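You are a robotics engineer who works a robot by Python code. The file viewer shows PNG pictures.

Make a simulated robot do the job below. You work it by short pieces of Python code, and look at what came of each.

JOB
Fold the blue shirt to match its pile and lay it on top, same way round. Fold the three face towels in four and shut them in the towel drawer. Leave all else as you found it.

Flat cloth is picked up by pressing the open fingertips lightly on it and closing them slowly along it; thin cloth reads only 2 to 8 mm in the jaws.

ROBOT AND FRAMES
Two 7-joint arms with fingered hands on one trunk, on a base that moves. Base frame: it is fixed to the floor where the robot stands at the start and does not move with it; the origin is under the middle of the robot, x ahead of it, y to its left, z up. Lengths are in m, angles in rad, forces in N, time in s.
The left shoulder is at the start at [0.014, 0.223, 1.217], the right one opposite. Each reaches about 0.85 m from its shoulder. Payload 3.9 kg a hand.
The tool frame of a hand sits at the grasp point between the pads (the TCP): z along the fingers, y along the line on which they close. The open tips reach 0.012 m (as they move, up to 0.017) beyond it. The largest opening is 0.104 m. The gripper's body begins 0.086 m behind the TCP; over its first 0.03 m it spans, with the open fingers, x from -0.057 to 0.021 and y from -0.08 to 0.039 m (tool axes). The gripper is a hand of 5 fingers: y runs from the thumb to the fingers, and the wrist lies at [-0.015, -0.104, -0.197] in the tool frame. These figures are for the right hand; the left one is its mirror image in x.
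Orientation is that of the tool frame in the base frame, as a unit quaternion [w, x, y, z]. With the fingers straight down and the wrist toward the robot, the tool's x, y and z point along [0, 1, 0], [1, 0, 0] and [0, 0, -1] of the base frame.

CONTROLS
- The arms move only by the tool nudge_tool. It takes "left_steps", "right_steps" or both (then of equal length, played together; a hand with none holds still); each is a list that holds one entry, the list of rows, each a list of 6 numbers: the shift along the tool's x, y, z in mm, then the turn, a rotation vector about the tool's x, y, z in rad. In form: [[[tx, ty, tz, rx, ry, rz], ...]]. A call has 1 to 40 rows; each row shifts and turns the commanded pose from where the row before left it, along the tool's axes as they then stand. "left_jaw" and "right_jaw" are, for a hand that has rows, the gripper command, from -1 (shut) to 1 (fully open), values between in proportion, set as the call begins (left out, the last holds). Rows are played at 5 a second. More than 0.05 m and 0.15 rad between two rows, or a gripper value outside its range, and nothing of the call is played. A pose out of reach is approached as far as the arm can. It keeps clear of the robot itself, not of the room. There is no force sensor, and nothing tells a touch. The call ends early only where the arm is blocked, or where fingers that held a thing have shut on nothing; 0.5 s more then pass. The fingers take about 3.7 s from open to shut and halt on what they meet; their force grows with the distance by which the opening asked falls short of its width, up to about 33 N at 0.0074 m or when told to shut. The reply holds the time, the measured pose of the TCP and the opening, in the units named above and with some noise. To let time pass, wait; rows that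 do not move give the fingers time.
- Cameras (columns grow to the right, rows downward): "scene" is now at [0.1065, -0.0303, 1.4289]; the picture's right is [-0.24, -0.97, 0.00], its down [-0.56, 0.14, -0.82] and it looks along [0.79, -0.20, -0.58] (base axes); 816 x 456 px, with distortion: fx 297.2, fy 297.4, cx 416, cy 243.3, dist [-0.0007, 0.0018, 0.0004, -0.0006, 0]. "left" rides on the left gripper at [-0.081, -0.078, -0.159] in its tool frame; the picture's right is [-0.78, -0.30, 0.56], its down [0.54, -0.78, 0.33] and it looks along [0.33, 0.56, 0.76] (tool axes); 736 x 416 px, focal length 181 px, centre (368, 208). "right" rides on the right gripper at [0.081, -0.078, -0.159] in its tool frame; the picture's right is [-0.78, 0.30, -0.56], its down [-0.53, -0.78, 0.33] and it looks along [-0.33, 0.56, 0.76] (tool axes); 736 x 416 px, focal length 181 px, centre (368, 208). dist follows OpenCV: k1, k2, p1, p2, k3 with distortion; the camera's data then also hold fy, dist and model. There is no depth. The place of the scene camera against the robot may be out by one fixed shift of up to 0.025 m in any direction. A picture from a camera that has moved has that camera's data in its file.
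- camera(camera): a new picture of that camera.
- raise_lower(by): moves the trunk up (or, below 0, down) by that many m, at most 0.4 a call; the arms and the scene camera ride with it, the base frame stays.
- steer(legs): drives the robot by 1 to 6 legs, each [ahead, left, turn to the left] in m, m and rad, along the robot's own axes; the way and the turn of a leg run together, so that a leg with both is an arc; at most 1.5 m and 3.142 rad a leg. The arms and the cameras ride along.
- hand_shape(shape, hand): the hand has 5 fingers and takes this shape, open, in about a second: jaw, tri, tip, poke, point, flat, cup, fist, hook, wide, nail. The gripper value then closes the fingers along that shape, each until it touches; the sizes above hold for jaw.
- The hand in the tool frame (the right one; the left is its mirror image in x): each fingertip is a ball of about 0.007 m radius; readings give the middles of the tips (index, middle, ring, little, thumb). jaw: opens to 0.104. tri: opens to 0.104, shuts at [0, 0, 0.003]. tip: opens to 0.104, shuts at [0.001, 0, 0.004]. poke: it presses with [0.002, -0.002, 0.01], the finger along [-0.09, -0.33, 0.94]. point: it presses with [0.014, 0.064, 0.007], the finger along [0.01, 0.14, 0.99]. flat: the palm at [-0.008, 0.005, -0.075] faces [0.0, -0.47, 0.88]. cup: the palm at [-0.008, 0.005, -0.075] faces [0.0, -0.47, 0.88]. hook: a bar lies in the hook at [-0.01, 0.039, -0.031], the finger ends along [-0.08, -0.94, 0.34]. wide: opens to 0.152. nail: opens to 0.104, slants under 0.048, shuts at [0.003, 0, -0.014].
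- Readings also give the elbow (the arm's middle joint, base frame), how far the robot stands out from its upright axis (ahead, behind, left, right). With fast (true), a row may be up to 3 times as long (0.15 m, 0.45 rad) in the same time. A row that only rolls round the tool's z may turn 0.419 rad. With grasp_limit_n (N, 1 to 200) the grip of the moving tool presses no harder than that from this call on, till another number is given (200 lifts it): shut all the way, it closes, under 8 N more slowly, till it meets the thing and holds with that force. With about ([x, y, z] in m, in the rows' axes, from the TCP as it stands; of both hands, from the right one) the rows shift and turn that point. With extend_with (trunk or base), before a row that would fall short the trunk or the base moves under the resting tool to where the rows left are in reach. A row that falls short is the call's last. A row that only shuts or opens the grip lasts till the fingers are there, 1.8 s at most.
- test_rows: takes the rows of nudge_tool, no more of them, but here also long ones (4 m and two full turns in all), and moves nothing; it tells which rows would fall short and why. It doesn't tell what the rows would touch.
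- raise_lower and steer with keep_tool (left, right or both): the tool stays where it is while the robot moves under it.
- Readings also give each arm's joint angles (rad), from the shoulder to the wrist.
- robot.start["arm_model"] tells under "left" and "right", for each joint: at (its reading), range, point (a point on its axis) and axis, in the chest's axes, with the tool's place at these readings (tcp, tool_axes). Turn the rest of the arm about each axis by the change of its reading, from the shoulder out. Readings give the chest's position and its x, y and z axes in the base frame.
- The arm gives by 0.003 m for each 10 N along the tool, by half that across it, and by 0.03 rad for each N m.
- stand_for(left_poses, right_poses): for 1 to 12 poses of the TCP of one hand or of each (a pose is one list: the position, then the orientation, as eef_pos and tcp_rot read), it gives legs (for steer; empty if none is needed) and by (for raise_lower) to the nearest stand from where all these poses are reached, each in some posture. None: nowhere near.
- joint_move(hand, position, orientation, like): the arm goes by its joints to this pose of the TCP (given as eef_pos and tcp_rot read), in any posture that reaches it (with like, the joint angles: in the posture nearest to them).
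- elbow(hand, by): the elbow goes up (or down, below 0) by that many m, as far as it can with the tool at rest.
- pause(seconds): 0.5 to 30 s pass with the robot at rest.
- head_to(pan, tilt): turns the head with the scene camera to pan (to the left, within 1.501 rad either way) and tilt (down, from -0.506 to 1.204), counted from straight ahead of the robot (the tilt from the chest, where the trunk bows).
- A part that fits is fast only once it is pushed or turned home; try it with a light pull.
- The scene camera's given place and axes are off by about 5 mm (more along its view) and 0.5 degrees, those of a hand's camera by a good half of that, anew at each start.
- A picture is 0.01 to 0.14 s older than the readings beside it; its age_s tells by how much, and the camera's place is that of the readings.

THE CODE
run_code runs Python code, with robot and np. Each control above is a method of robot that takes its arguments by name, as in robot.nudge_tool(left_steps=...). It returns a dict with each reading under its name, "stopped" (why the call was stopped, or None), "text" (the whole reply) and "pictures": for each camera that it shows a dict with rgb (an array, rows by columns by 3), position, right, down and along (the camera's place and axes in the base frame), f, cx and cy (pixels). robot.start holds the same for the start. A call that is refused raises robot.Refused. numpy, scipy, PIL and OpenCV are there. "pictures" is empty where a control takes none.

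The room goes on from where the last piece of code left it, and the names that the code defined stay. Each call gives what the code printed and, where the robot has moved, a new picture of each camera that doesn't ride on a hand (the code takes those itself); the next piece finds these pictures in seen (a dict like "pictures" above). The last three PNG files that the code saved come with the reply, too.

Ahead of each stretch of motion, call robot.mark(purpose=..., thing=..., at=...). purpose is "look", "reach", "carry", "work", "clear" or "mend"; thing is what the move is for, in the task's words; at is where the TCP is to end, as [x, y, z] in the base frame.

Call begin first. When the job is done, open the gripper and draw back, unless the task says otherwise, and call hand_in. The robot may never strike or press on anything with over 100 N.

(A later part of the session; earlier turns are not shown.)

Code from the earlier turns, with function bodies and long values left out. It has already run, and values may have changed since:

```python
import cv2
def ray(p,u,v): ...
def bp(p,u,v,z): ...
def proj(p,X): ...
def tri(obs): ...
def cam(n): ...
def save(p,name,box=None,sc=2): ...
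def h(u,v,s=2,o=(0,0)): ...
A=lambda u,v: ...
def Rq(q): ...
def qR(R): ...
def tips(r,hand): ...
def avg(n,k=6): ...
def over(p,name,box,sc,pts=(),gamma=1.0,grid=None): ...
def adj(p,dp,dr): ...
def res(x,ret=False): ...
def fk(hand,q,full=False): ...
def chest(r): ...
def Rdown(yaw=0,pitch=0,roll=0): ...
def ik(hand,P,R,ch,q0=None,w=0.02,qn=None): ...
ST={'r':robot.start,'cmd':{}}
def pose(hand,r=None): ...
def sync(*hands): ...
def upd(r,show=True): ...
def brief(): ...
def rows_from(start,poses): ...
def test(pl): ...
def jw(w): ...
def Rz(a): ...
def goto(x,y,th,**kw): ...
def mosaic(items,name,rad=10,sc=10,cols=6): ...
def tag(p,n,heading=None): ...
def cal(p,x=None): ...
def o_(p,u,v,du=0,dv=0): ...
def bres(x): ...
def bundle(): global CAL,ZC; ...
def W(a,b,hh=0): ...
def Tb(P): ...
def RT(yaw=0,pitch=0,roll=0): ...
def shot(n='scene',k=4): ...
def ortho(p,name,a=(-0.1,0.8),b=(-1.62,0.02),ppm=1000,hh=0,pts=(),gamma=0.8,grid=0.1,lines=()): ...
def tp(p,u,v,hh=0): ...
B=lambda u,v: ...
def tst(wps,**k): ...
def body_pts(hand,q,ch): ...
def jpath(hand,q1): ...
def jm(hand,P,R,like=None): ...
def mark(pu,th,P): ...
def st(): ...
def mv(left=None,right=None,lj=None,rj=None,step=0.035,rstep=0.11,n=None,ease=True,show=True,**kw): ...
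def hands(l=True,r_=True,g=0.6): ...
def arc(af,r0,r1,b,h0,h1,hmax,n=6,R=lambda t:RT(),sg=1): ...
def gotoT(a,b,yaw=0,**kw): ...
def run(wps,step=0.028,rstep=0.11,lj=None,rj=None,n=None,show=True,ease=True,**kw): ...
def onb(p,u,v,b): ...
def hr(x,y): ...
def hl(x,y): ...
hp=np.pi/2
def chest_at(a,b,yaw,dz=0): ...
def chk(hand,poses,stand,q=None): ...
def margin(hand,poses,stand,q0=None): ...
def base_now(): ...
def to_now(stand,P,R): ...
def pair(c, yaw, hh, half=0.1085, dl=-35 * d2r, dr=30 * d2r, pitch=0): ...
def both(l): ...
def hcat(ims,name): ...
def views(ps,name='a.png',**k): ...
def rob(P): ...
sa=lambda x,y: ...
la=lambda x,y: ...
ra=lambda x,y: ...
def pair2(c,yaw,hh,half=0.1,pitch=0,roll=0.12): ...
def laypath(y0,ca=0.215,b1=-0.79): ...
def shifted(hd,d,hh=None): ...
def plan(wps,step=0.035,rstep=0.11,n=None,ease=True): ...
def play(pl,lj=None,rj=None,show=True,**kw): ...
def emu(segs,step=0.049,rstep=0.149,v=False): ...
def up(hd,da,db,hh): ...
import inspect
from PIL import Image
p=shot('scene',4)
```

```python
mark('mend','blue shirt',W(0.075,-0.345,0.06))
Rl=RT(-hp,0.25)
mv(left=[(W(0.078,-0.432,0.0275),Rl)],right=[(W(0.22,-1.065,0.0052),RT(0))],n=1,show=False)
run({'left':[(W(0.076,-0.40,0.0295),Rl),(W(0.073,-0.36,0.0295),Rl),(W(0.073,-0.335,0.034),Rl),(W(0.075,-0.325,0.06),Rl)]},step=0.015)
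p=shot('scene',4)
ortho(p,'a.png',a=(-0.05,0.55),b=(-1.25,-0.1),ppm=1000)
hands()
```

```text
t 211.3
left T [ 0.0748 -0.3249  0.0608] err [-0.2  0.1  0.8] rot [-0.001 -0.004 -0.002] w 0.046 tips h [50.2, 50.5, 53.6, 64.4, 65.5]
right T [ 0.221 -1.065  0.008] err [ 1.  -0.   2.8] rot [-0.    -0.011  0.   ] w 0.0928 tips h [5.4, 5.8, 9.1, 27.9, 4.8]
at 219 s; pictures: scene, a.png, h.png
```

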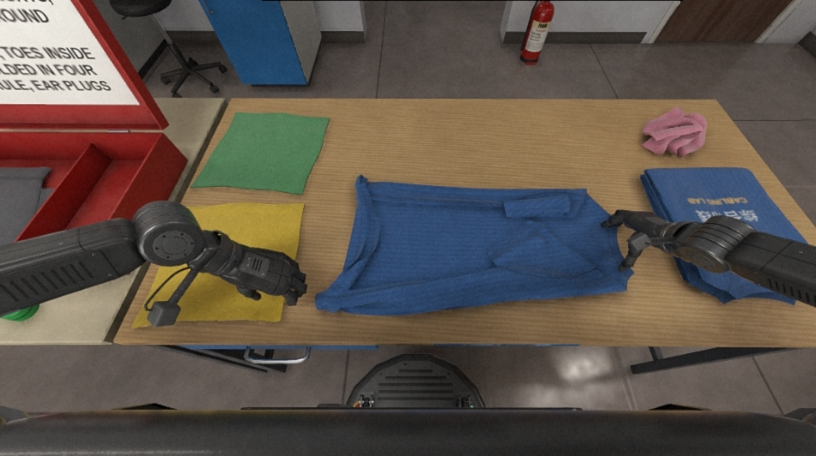

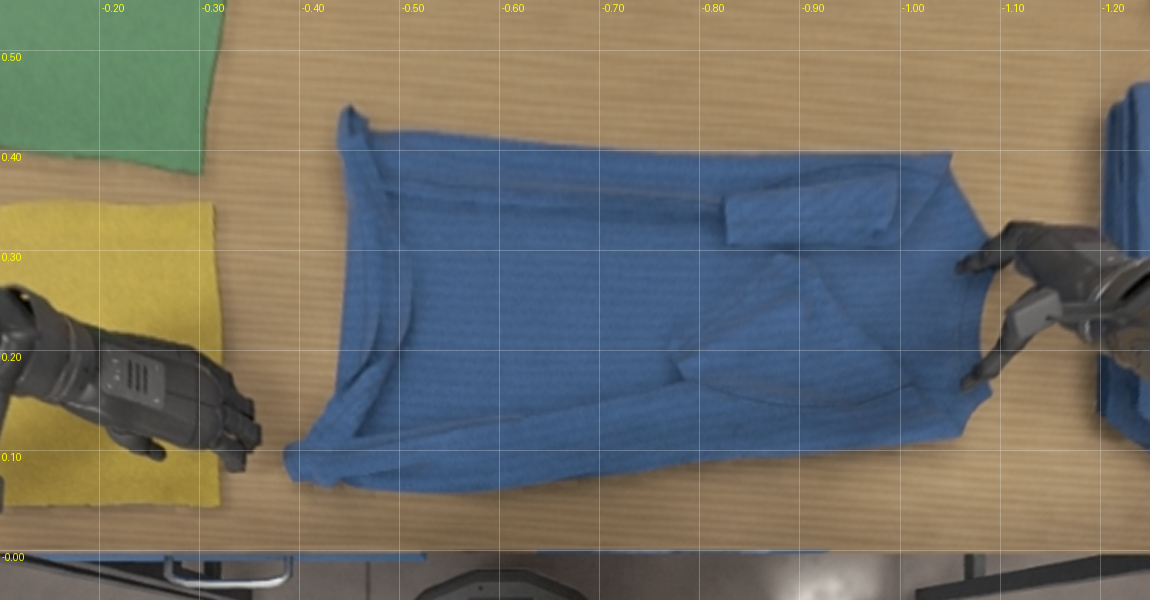

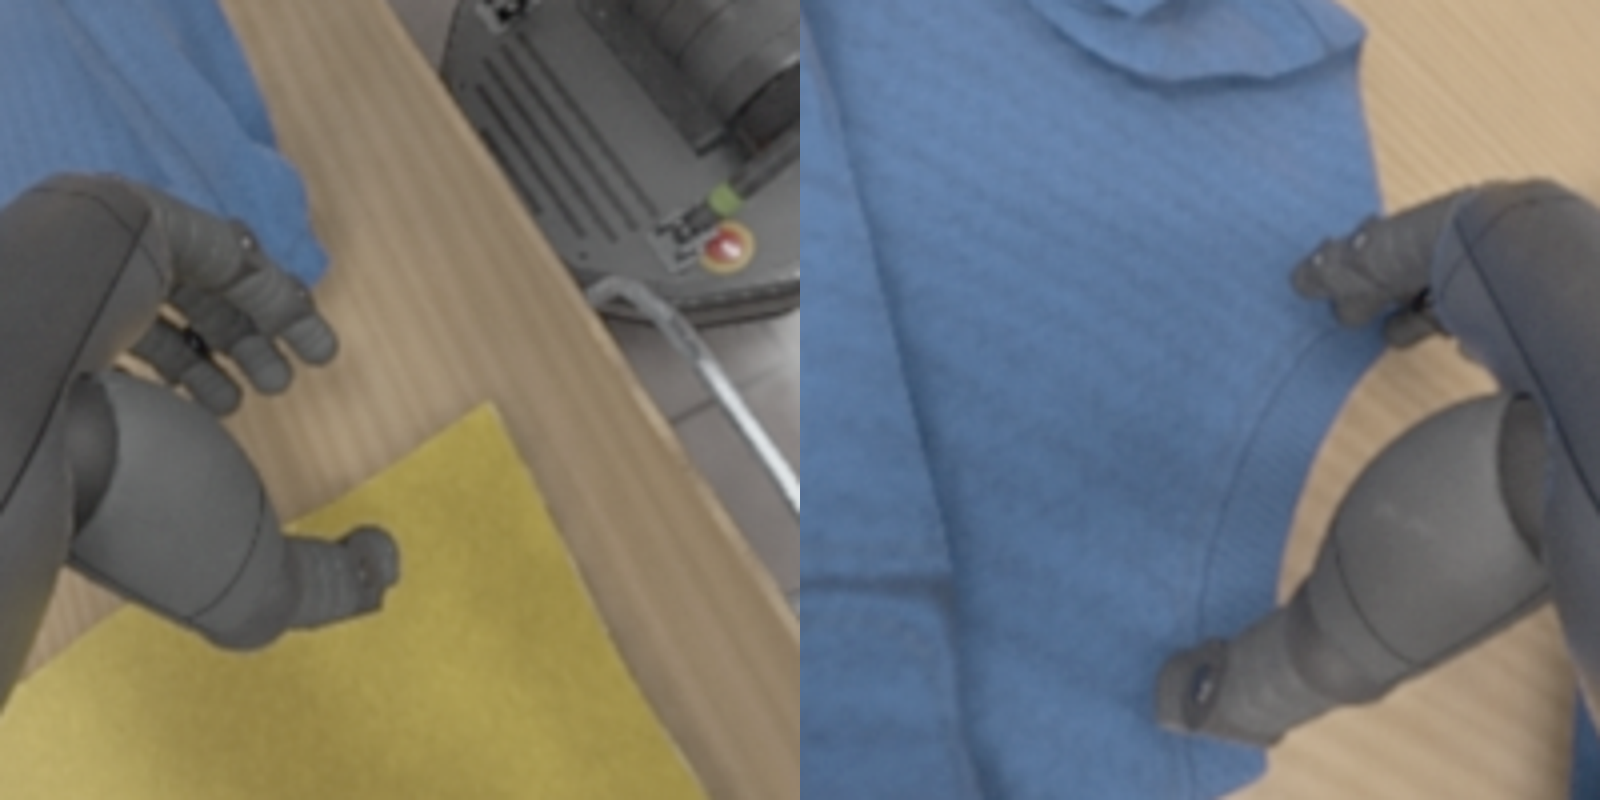

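```python
p=shot('scene',12)
ortho(p,'a.png',a=(0.02,0.48),b=(-0.66,-0.32),ppm=2400,grid=0.05,gamma=0.6)
pl=shot('left',8)
ortho(pl,'b.png',a=(0.02,0.48),b=(-0.66,-0.32),ppm=2400,grid=0.05,gamma=0.9)
Image.fromarray(pl['rgb']).resize((1472,832),Image.LANCZOS).save('s.png')
```

```text
at 235 s; pictures: a.png, b.png, s.png
```

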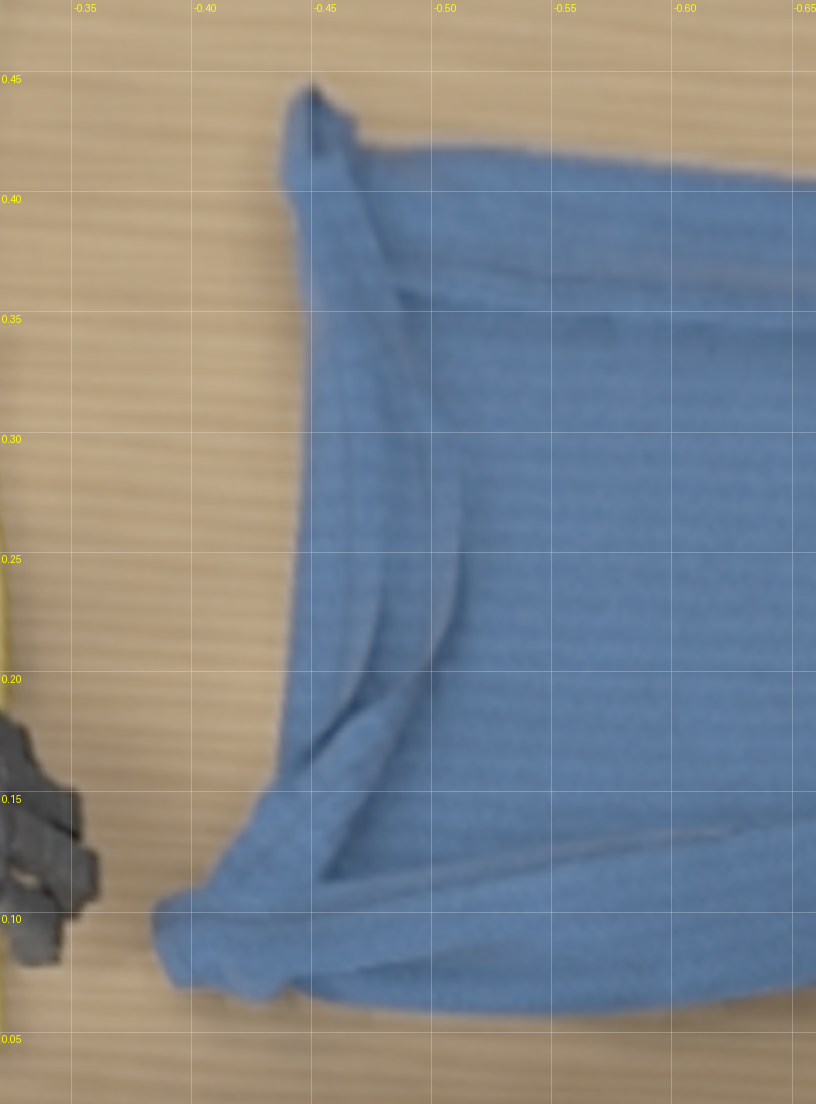

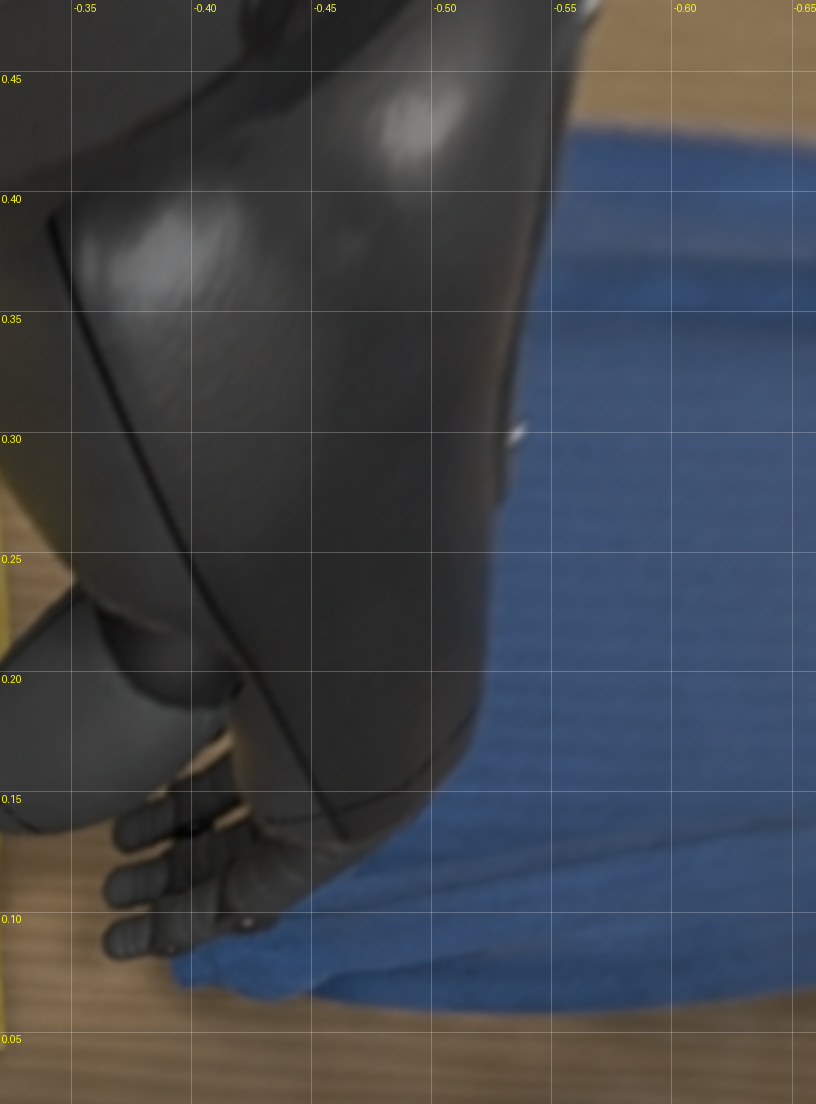

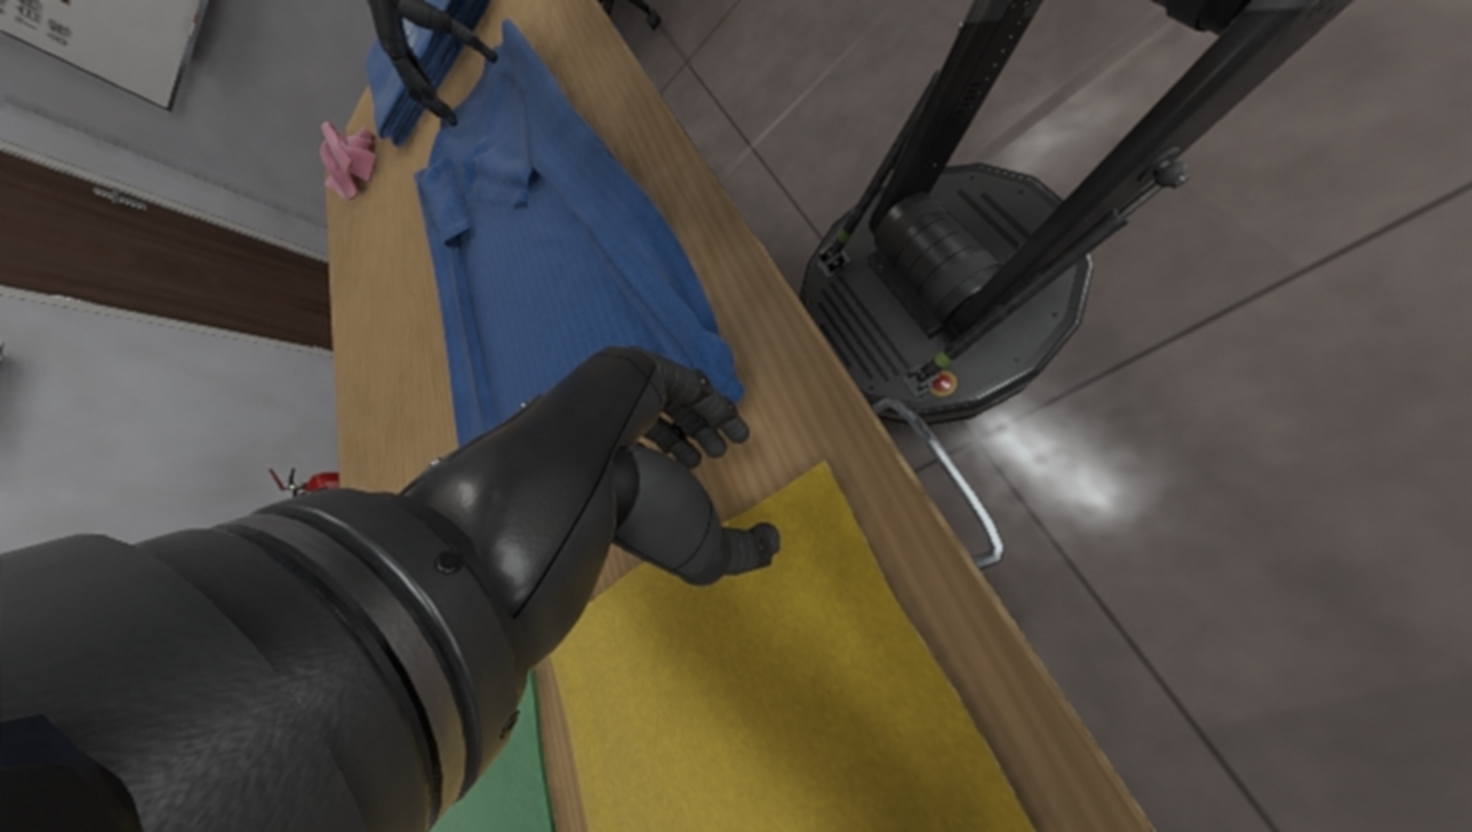

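```python
mark('mend','blue shirt',W(0.25,-0.34,0.021))
Rl=RT(-hp,0.25)
wl=[(W(0.14,-0.42,0.07),Rl),(W(0.235,-0.505,0.05),Rl),(W(0.24,-0.51,0.021),Rl)]
wr=[(W(0.225,-1.04,0.05),RT(0)),(W(0.245,-0.73,0.05),RT(0)),(W(0.245,-0.71,0.0062),RT(0))]
run({'left':wl,'right':wr},step=0.035)
run({'left':[(W(0.24,-0.44,0.021),Rl),(W(0.24,-0.35,0.021),Rl),(W(0.24,-0.335,0.045),Rl)]},step=0.018)
p=shot('scene',6)
ortho(p,'a.png',a=(0.02,0.48),b=(-0.66,-0.28),ppm=2400,grid=0.05,gamma=0.6)
hands()
```

```text
t 240.4
left T [ 0.2408 -0.5097  0.0218] err [0.8 0.3 0.8] rot [ 0.001 -0.    -0.001] w 0.046 tips h [11.2, 11.4, 14.4, 25.2, 26.6]
right T [ 0.2472 -0.7098  0.0084] err [2.2 0.2 2.2] rot [-0.003 -0.014 -0.001] w 0.1022 tips h [5.9, 5.6, 9.7, 28.6, 6.1]
t 244.0
left T [ 0.2403 -0.3356  0.0448] err [ 0.3 -0.6 -0.2] rot [-0.001 -0.    -0.001] w 0.0452 tips h [34.2, 32.7, 37.4, 48.3, 49.5]
right T [ 0.2475 -0.7092  0.0084] err [2.5 0.8 2.2] rot [-0.002 -0.01  -0.003] w 0.0926 tips h [5.7, 4.7, 9.4, 28.3, 6.4]
at 253 s; pictures: scene, a.png, h.png
```

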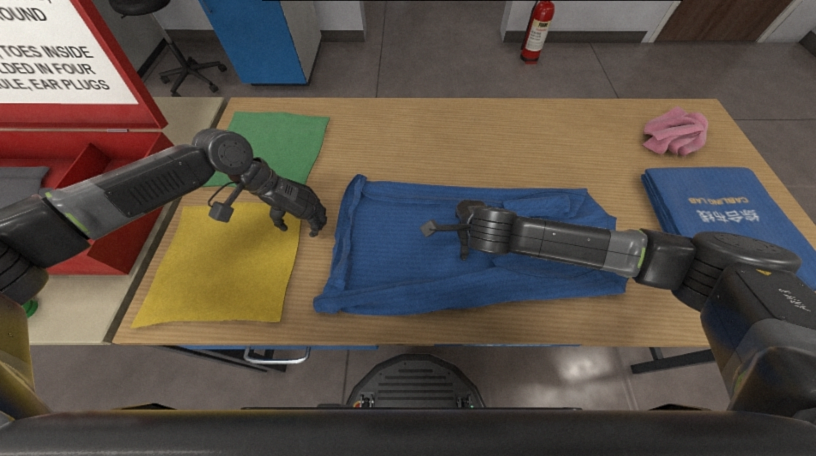

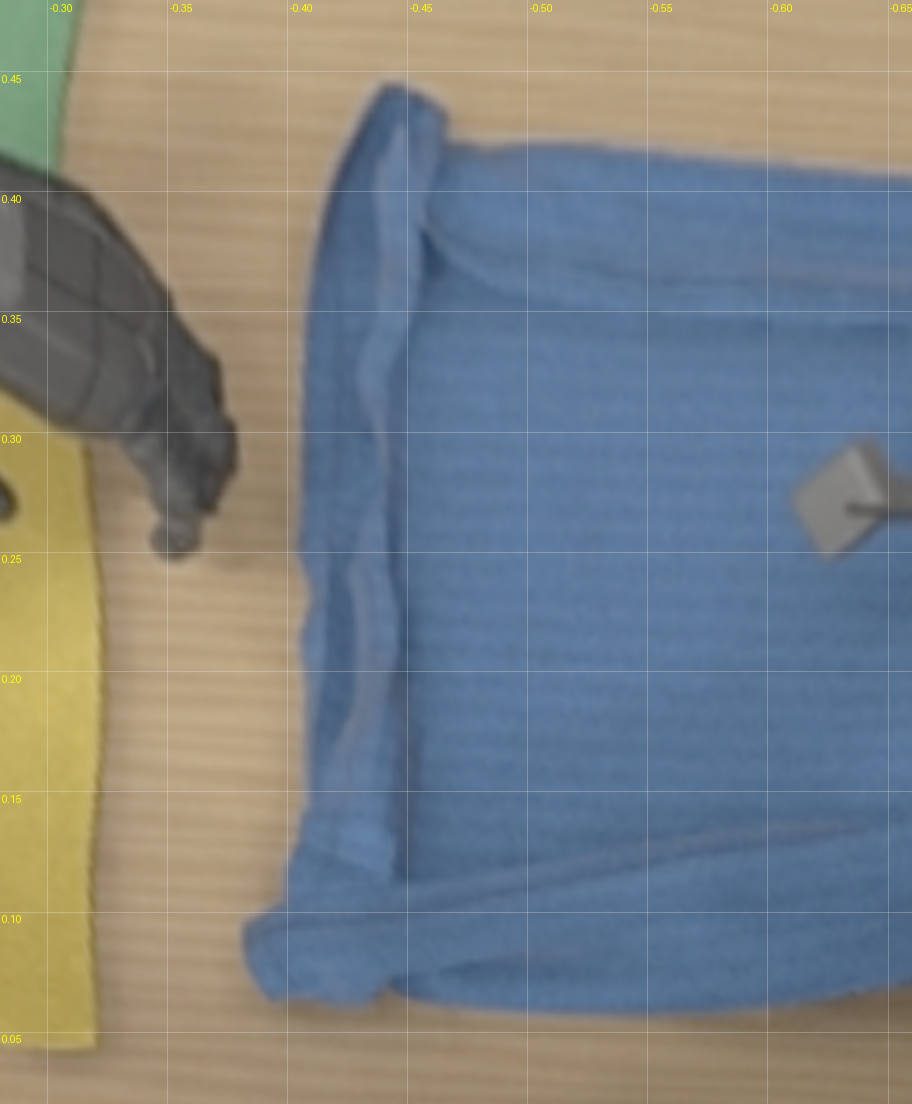

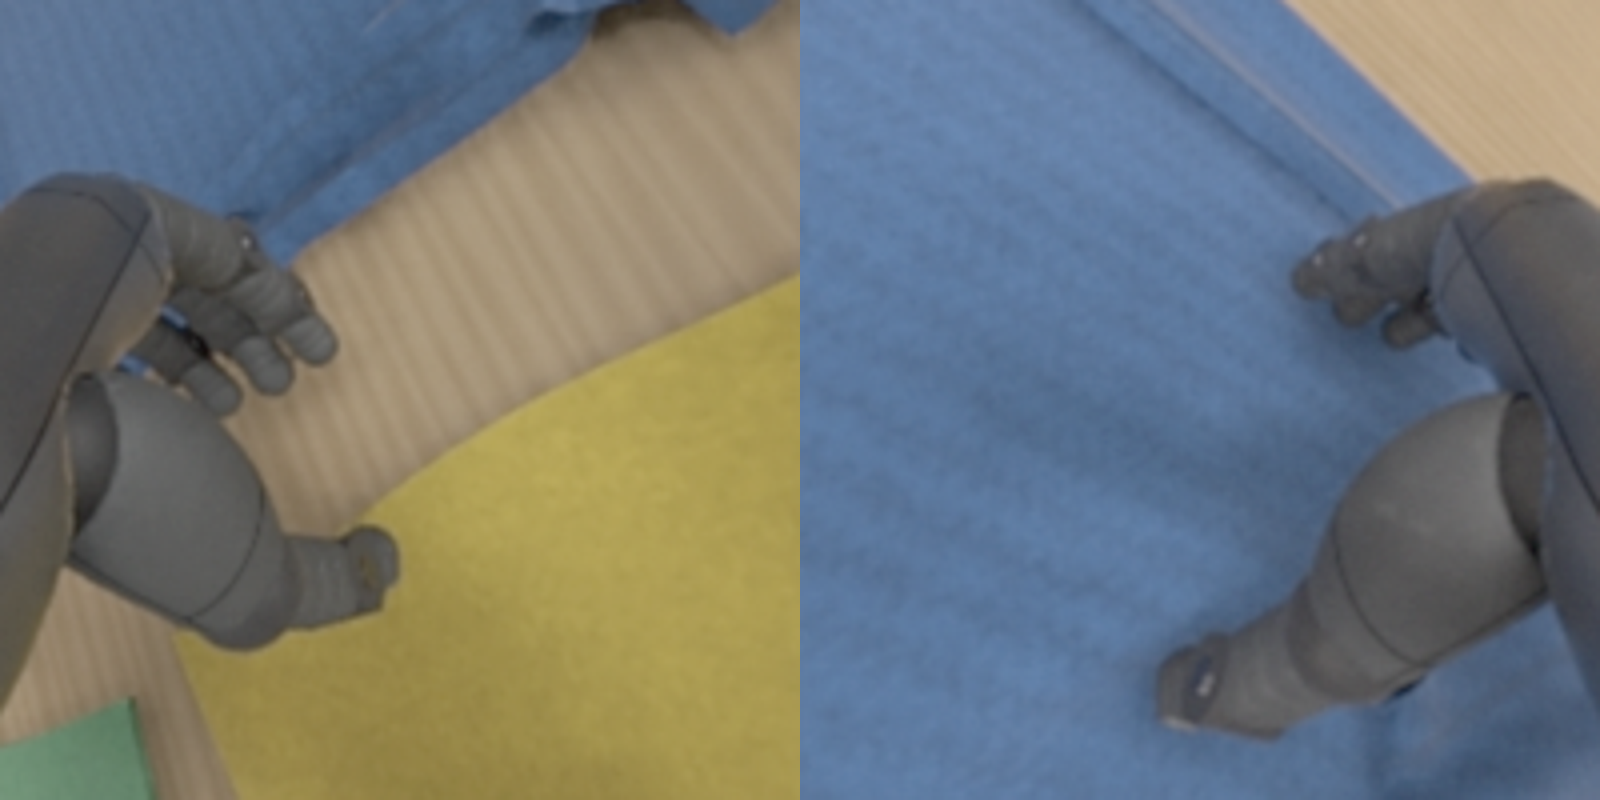

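```python
pl=shot('left',10)
im=pl['rgb'].astype(np.float32)
def enh(img,box,sc,name=None):
    x0,y0,x1,y1=box
    c=img[y0:y1,x0:x1].astype(np.float32)
    c=cv2.resize(c,None,fx=sc,fy=sc,interpolation=cv2.INTER_CUBIC)
    g=c.mean(2); blue=(c[...,2]>c[...,0]*1.15)
    lo,hi=np.percentile(g[blue],[0.5,99.8]) if blue.sum()>100 else (g.min(),g.max())
    o=np.clip((g-lo)/(hi-lo),0,1)[...,None]*np.array([200,215,255])
    o=np.where(blue[...,None],o,c*0.8)
    o=np.clip(o,0,255).astype(np.uint8)
    if name: Image.fromarray(o).save(name)
    return o
enh(pl['rgb'],(250,60,470,200),7,'b.png')
p=shot('scene',10)
enh(p['rgb'],(295,165,435,325),7,'a.png');
```

```text
at 269 s; pictures: b.png, a.png
```

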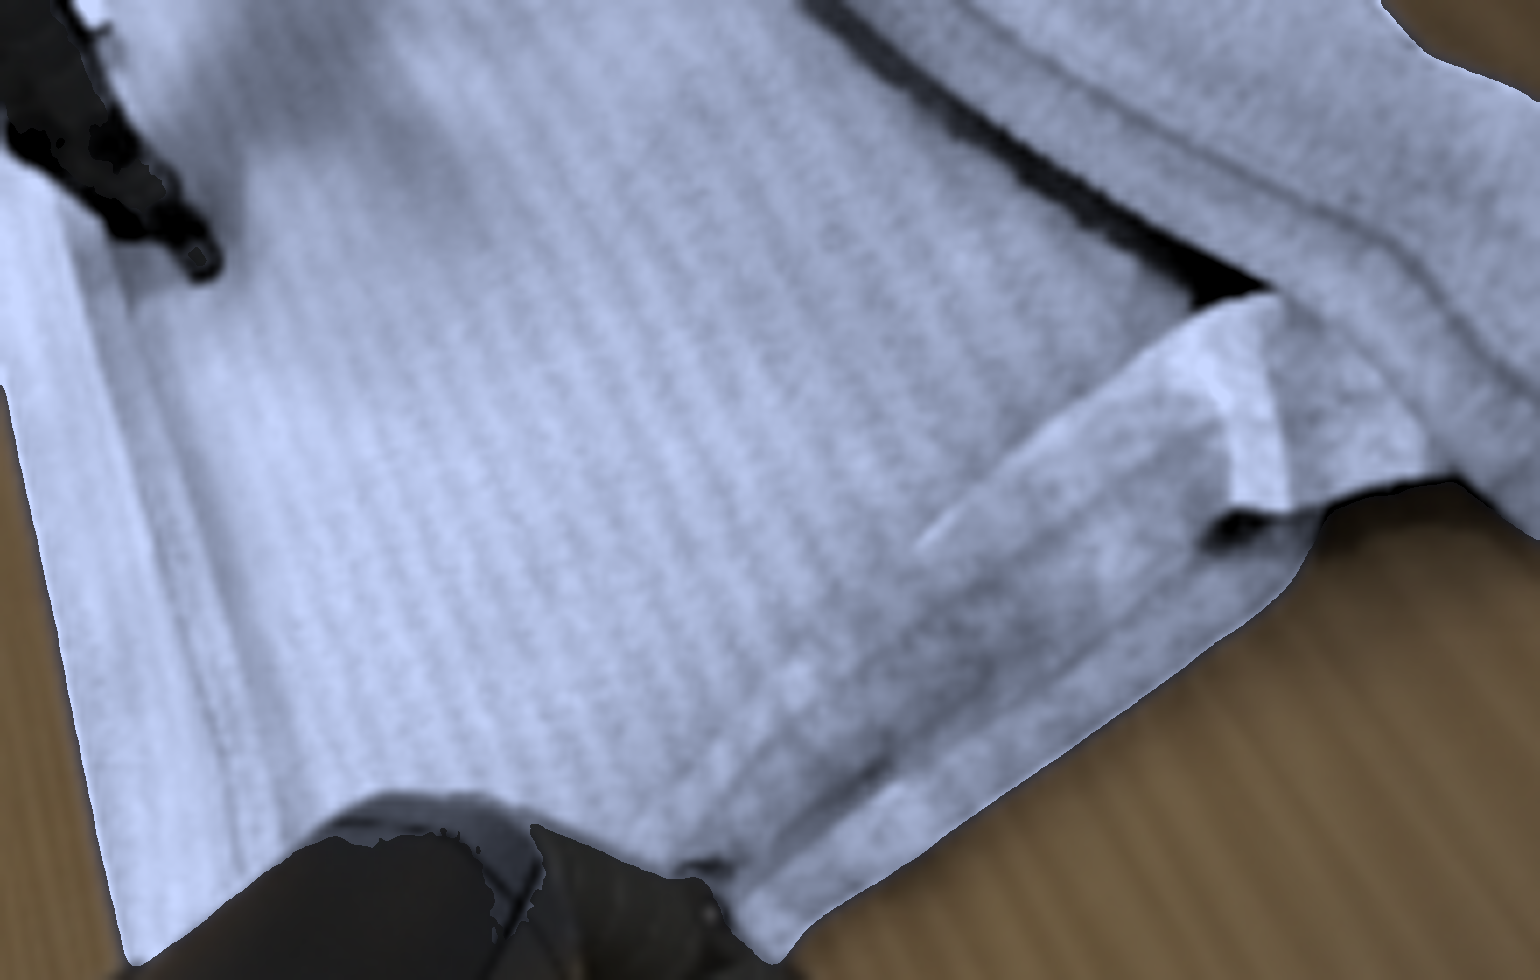

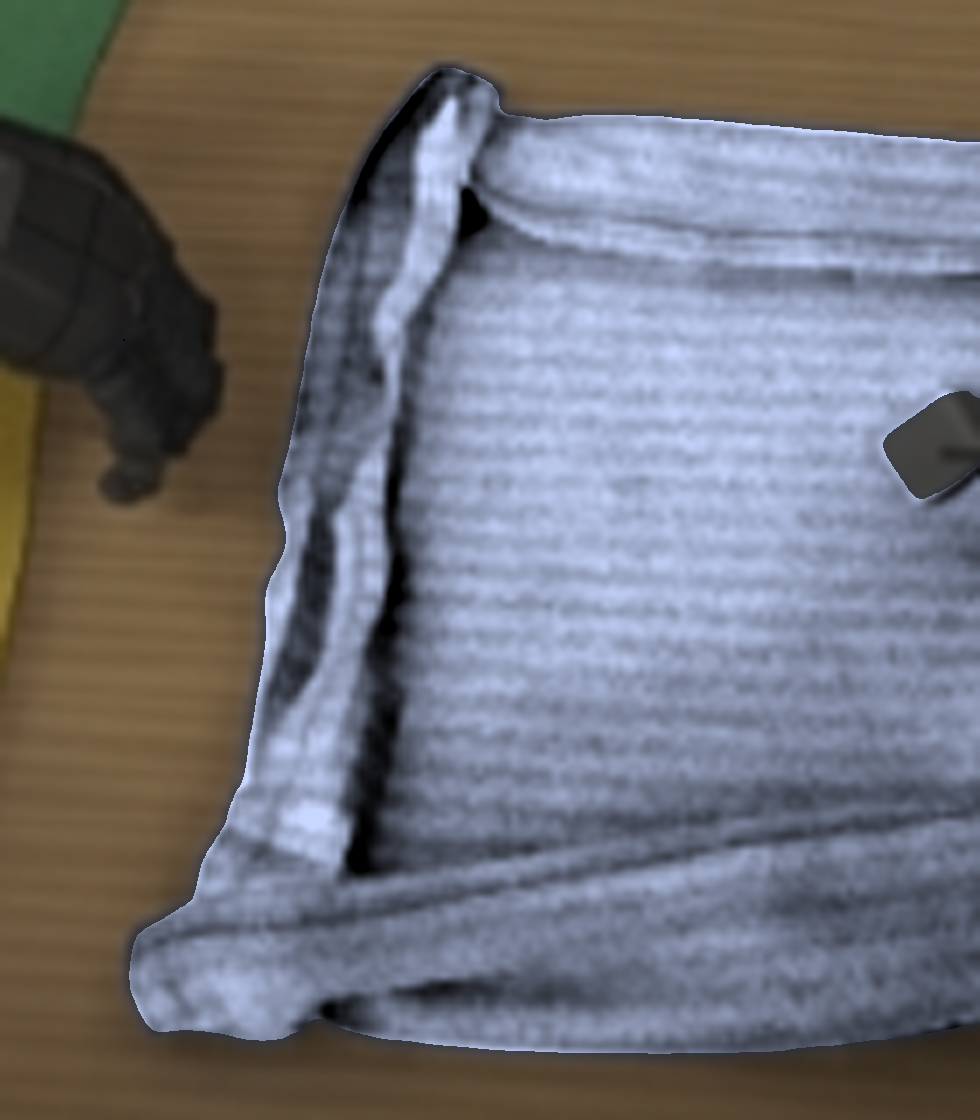

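```python
def loc(hand):
    r=ST['r']; P,R=pose(hand)
    t=np.array(tips(r,hand))
    Rm=R.as_matrix() if hasattr(R,'as_matrix') else R
    return t,P,Rm
t,P,Rm=loc('left'); print(t,P,Rm,type(RT(0)))
```

```text
[[ 0.9022 -0.5658  0.8182]
 [ 0.9184 -0.5662  0.8167]
 [ 0.9345 -0.5685  0.8214]
 [ 0.9503 -0.5741  0.8323]
 [ 0.9115 -0.5069  0.8335]] [ 0.9095 -0.538   0.8288] [[ 0.9982 -0.0585  0.0154]
 [-0.0605 -0.9675  0.2457]
 [ 0.0005 -0.2462 -0.9692]] <class 'numpy.ndarray'>
at 269 s; pictures: none, as the robot has not moved
```

```python
TL=(t-P)@Rm; print(np.round(TL,4))
TLOC={'left':TL.copy(),'right':TL*np.array([-1,1,1])}
def tipat(hand,i,a,b,hh,R): return (W(a,b,hh)-R@TLOC[hand][i],R)
Rf=RT(0.15,-0.3)
path=[(W(0.28,-0.42,0.085),RT(-0.8,0.0)),tipat('left',4,0.33,-0.495,0.05,Rf),tipat('left',4,0.335,-0.50,0.012,Rf)]
sw=[tipat('left',4,0.385,-0.45,0.013,Rf),tipat('left',4,0.44,-0.39,0.013,Rf),tipat('left',4,0.485,-0.35,0.013,Rf),tipat('left',4,0.495,-0.34,0.05,Rf)]
for P_,R_ in path+sw: print(np.round(Tb(P_),3))
print(emu([((-0.19,-0.6005,0.003),{'left':path+sw})]))
```

```text
[[-0.0056  0.0299  0.0033]
 [ 0.0106  0.0297  0.0049]
 [ 0.0268  0.0299  0.0001]
 [ 0.0429  0.0317 -0.0116]
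 [ 0.0001 -0.0314  0.0031]]
[ 0.28  -0.42   0.085]
[ 0.359 -0.491  0.062]
[ 0.364 -0.496  0.024]
[ 0.414 -0.446  0.025]
[ 0.469 -0.386  0.025]
[ 0.514 -0.346  0.025]
[ 0.524 -0.336  0.062]
(19, 'every row is in reach')
at 272 s; pictures: scene
```

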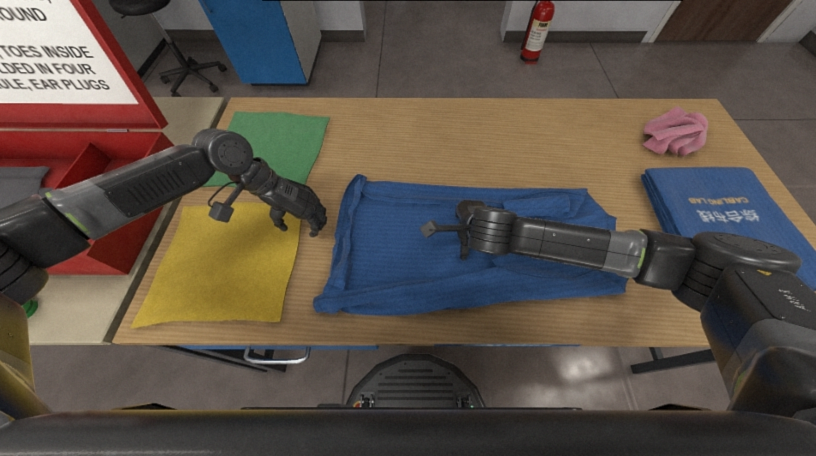

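```python
Rf=RT(-0.15,-0.3)
path=[(W(0.29,-0.42,0.085),RT(-0.9,0.0)),tipat('left',4,0.33,-0.495,0.05,Rf),tipat('left',4,0.335,-0.50,0.012,Rf)]
sw=[tipat('left',4,0.385,-0.45,0.013,Rf),tipat('left',4,0.44,-0.39,0.013,Rf),tipat('left',4,0.485,-0.35,0.013,Rf),tipat('left',4,0.49,-0.335,0.06,Rf)]
mark('mend','blue shirt',sw[-1][0])
run({'left':path},step=0.03,rstep=0.14)
run({'left':sw},step=0.018)
p=shot('scene',6)
ortho(p,'a.png',a=(0.02,0.56),b=(-0.66,-0.28),ppm=2000,grid=0.05,gamma=0.6)
hands()
```

```text
t 276.8
left T [ 0.3638 -0.5047  0.0247] err [ 0.  -0.2  0.5] rot [0.003 0.003 0.002] w 0.0452 tips h [30.3, 28.7, 33.4, 45.2, 12.6]
right T [ 0.2474 -0.7092  0.0082] err [2.4 0.8 2. ] rot [-0.    -0.011 -0.001] w 0.0918 tips h [5.6, 6.9, 9.3, 28.1, 6.5]
t 282.4
left T [ 0.5189 -0.3401  0.0729] err [ 0.2 -0.7  0.7] rot [0.003 0.003 0.002] w 0.0452 tips h [78.5, 76.9, 81.6, 93.4, 60.8]
right T [ 0.2473 -0.7091  0.0083] err [2.3 0.9 2.1] rot [-0.    -0.014 -0.001] w 0.0913 tips h [5.8, 5.3, 9.5, 28.4, 6.4]
at 292 s; pictures: scene, a.png, h.png
```

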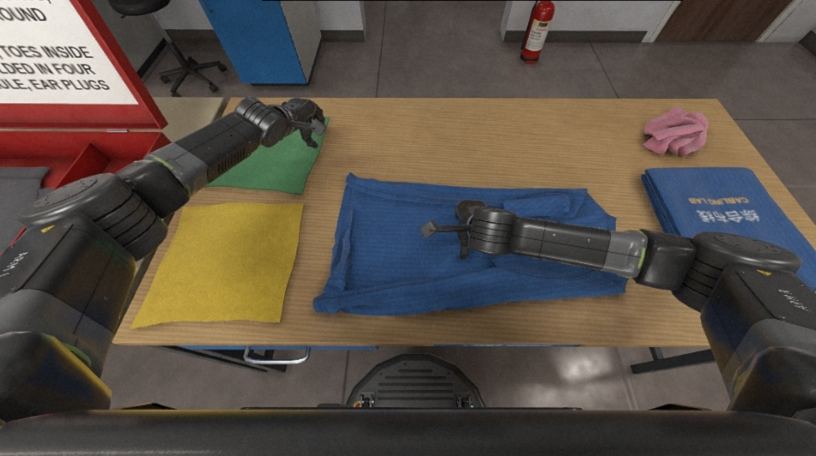

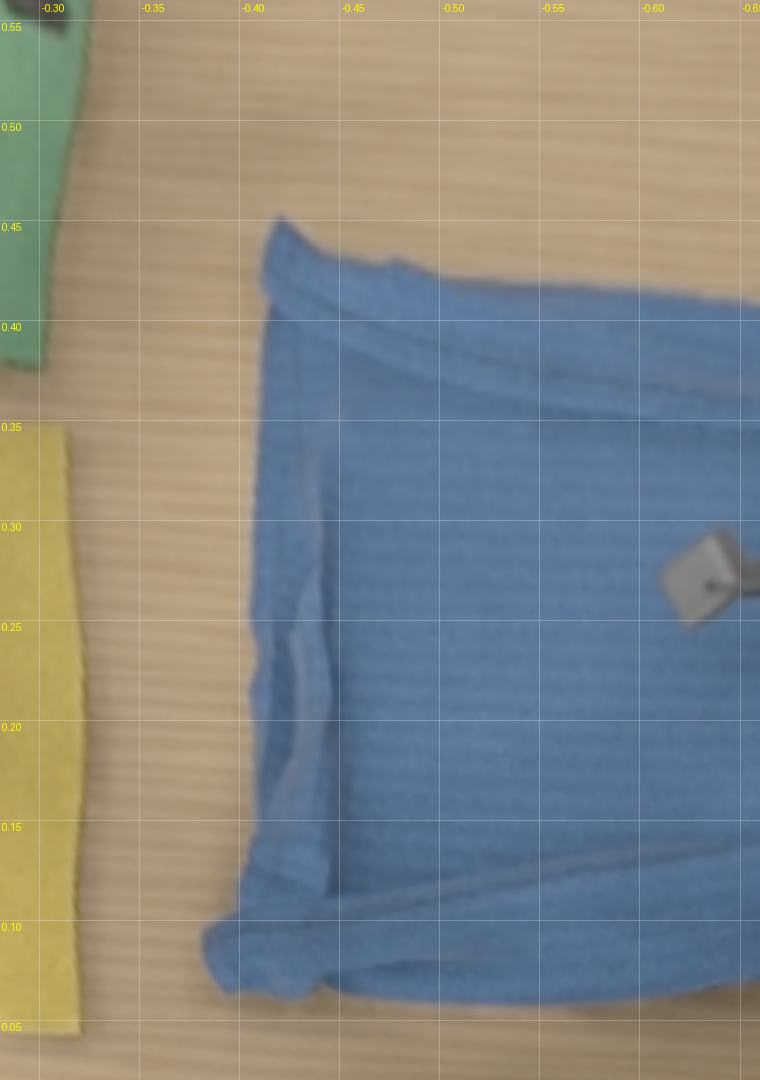

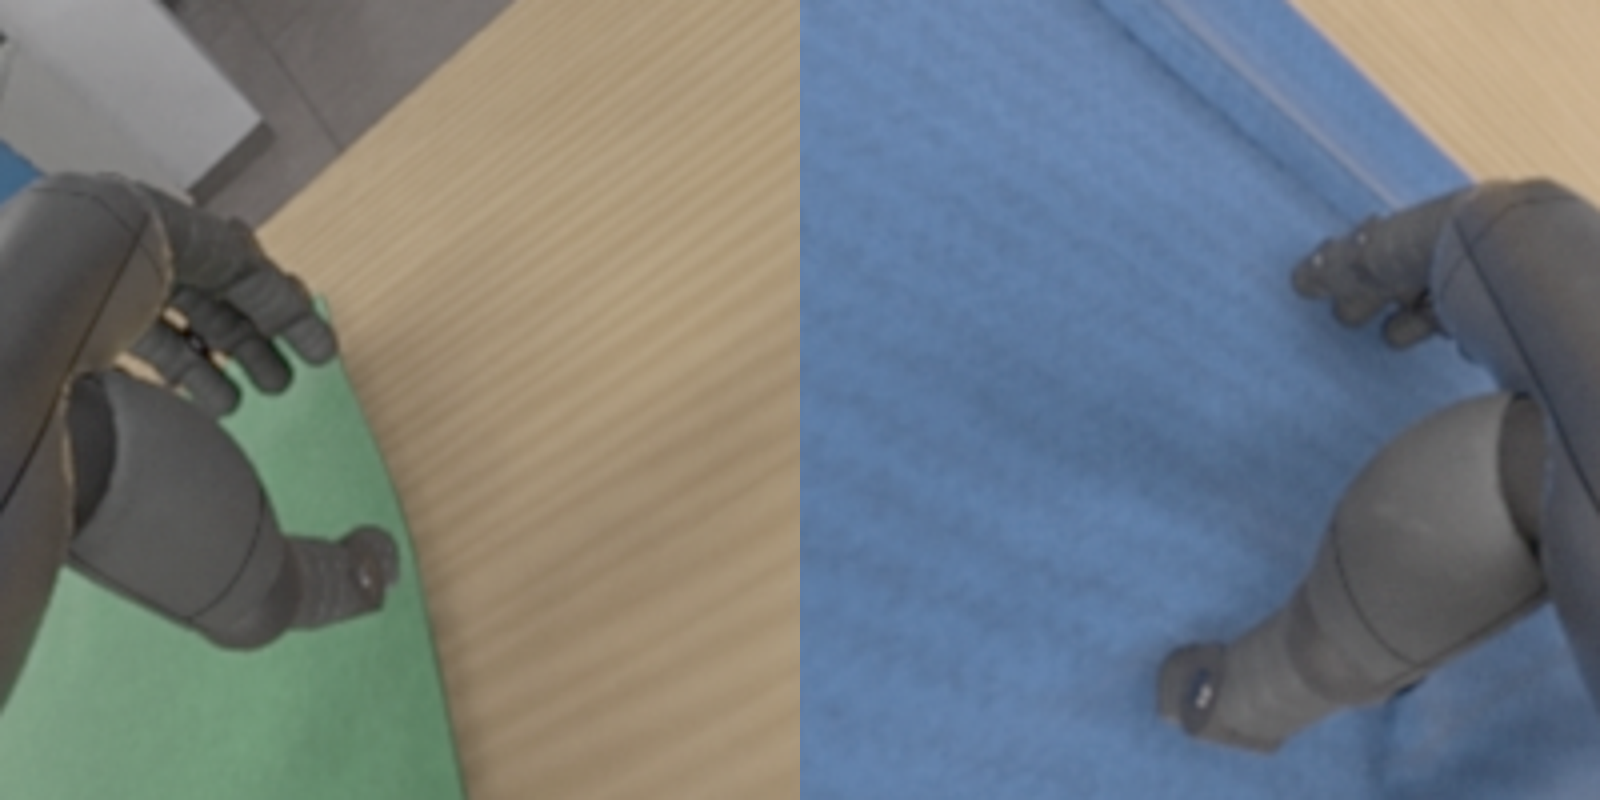

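```python
p=shot('scene',12)
enh(p['rgb'],(295,160,435,325),7,'a.png');
pr=shot('right',8)
Image.fromarray(pr['rgb']).resize((1472,832),Image.LANCZOS).save('s.png')
pl=shot('left',8)
Image.fromarray(pl['rgb']).resize((1472,832),Image.LANCZOS).save('b.png')
```

```text
at 294 s; pictures: a.png, s.png, b.png
```

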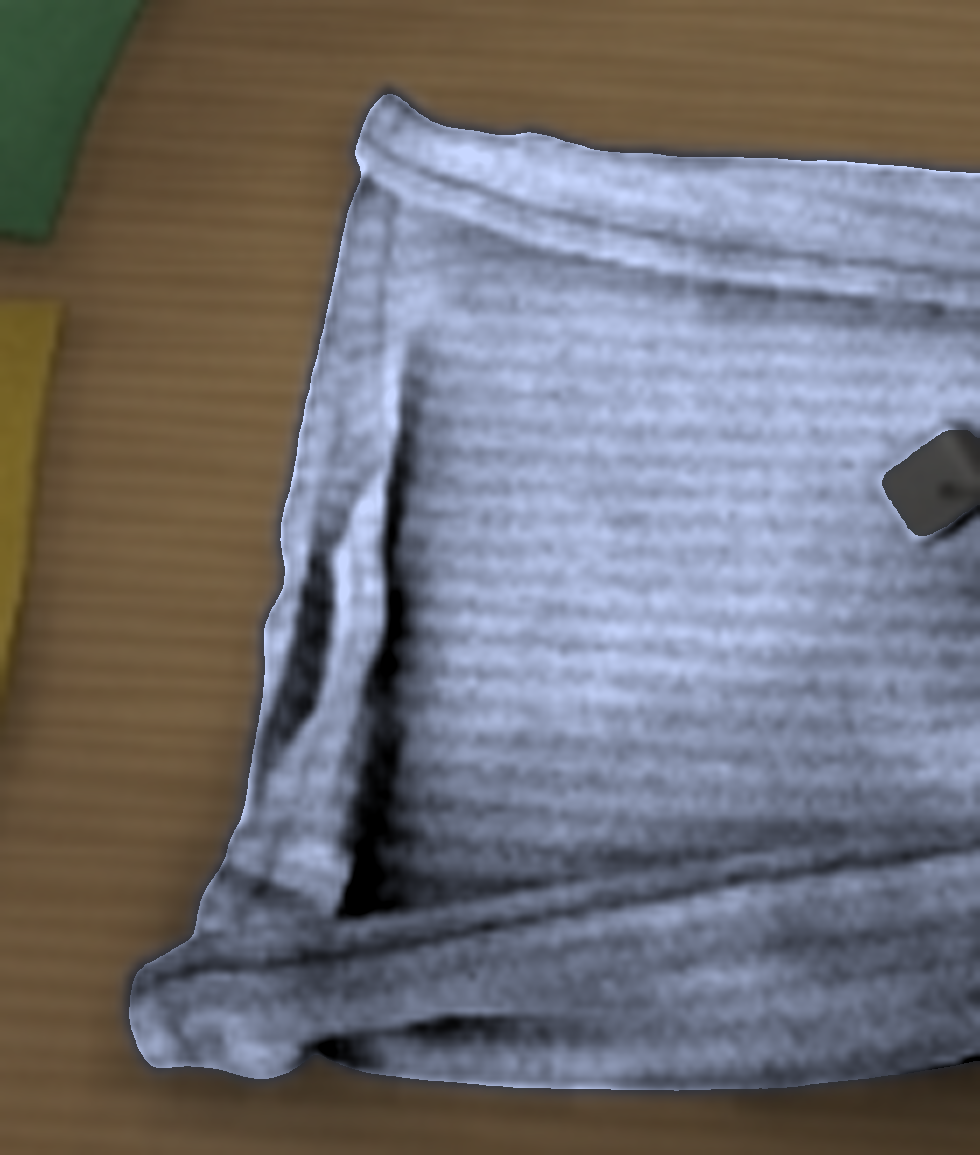

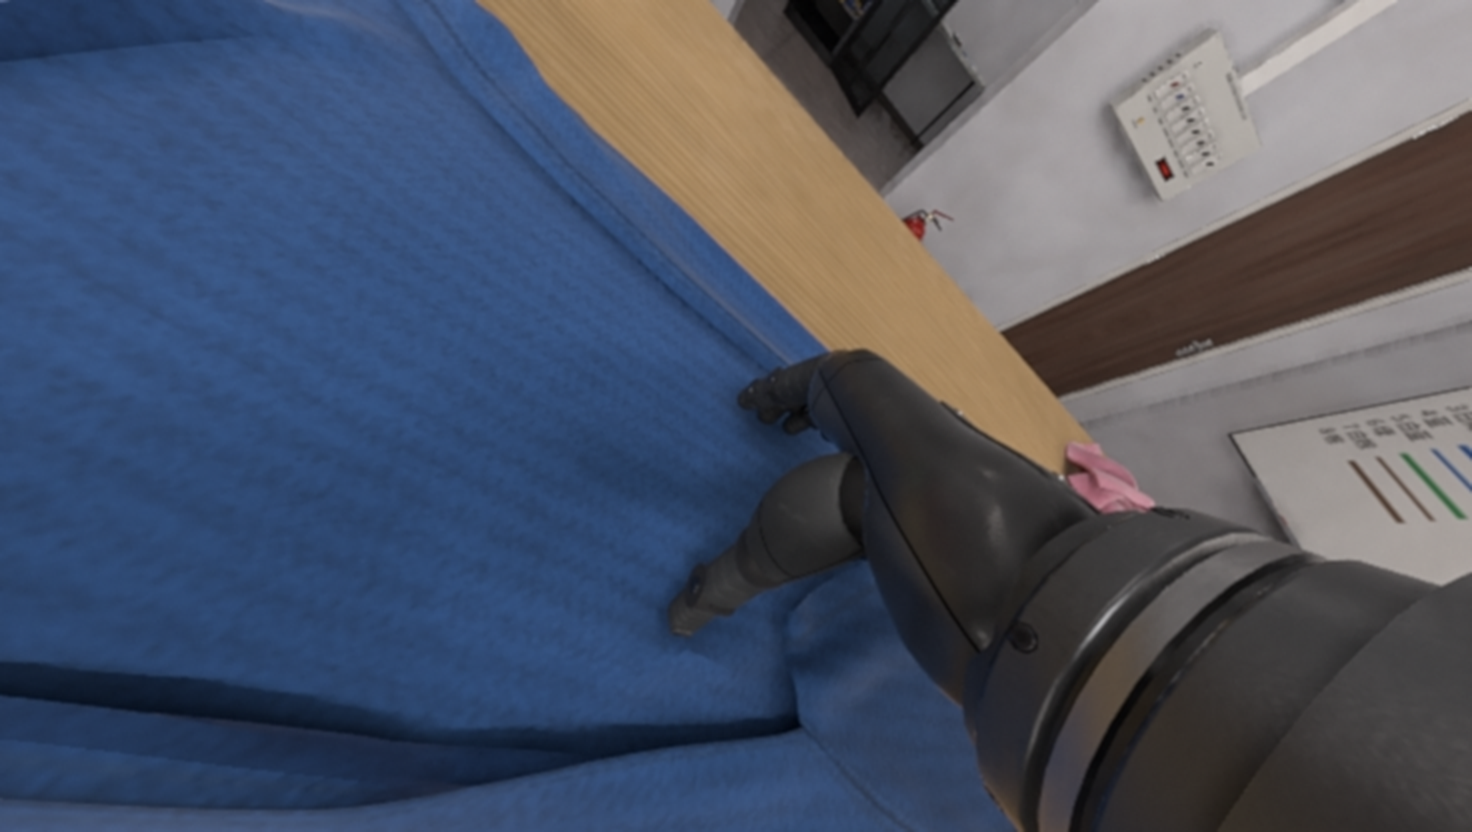

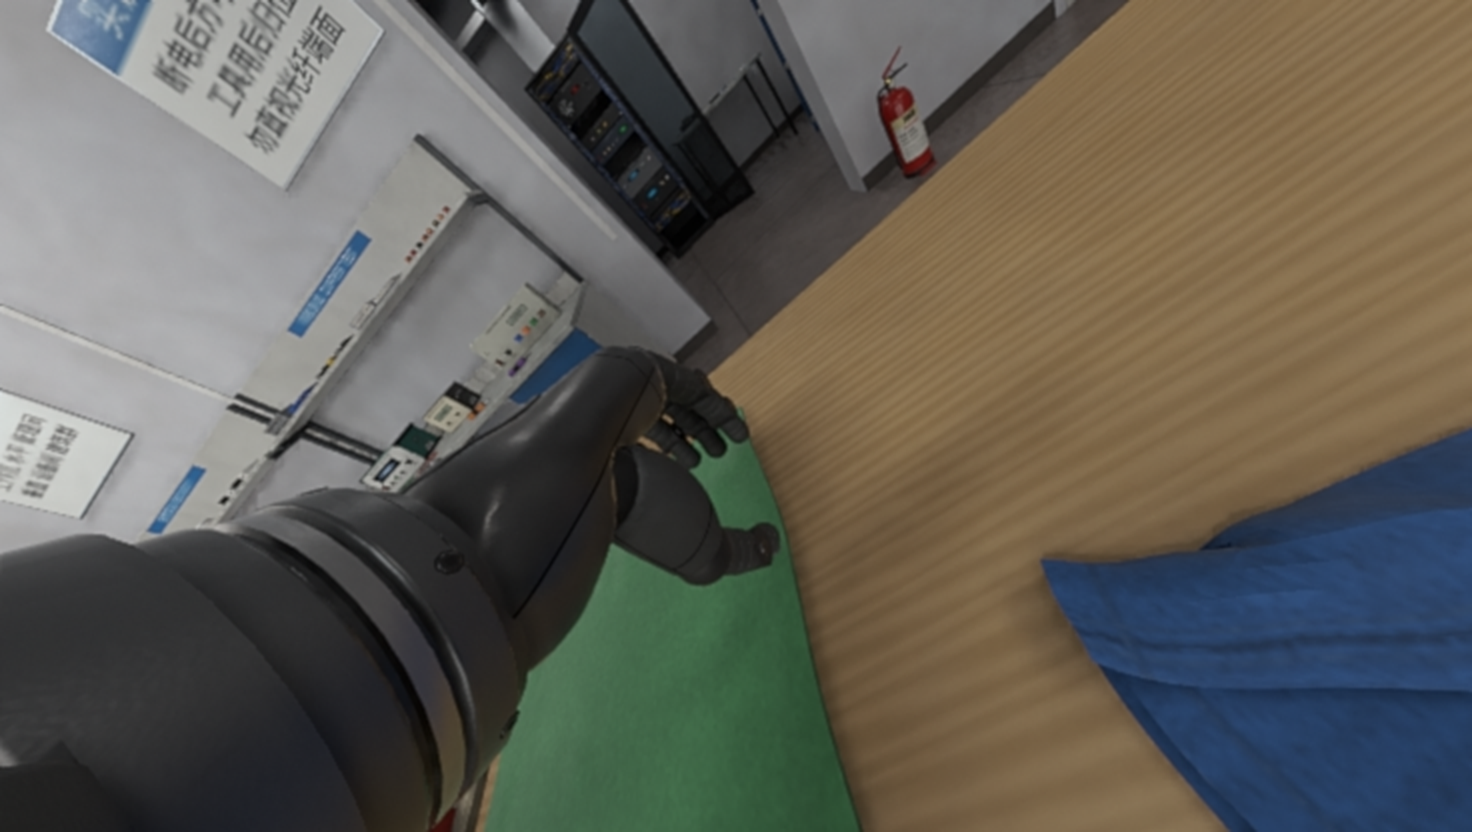

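```python
for nm,(u,v),(u2,v2) in [('tip',(350.4,173.9),(522.5,281)),('edge',(346.4,184.3),(547.5,330)),('seam',(346.4,180),(540,316)),('bump',(370.4,179),(607,267))]:
    print(nm,tri([(p,u,v),(pl,u2,v2)]))
enh(pl['rgb'],(500,200,736,416),6,'b.png');
ortho(pl,'a.png',a=(0.3,0.5),b=(-0.62,-0.36),ppm=4000,grid=0.02,gamma=0.6,hh=0.005)
```

```text
tip (array([ 1.1021, -0.6399,  0.7921]), [array([ 0.5, -0.4]), array([-0.4,  2. ])])
edge (array([ 1.0735, -0.6279,  0.7829]), [array([ 0.1, -0.1]), array([-0.2,  0.4])])
seam (array([ 1.0799, -0.63  ,  0.7929]), [array([ 0.3, -0.2]), array([-0.4,  1.1])])
bump (array([ 1.086 , -0.6902,  0.7838]), [array([-0.4,  0.4]), array([ 0.1, -2.2])])
at 294 s; pictures: b.png, a.png
```

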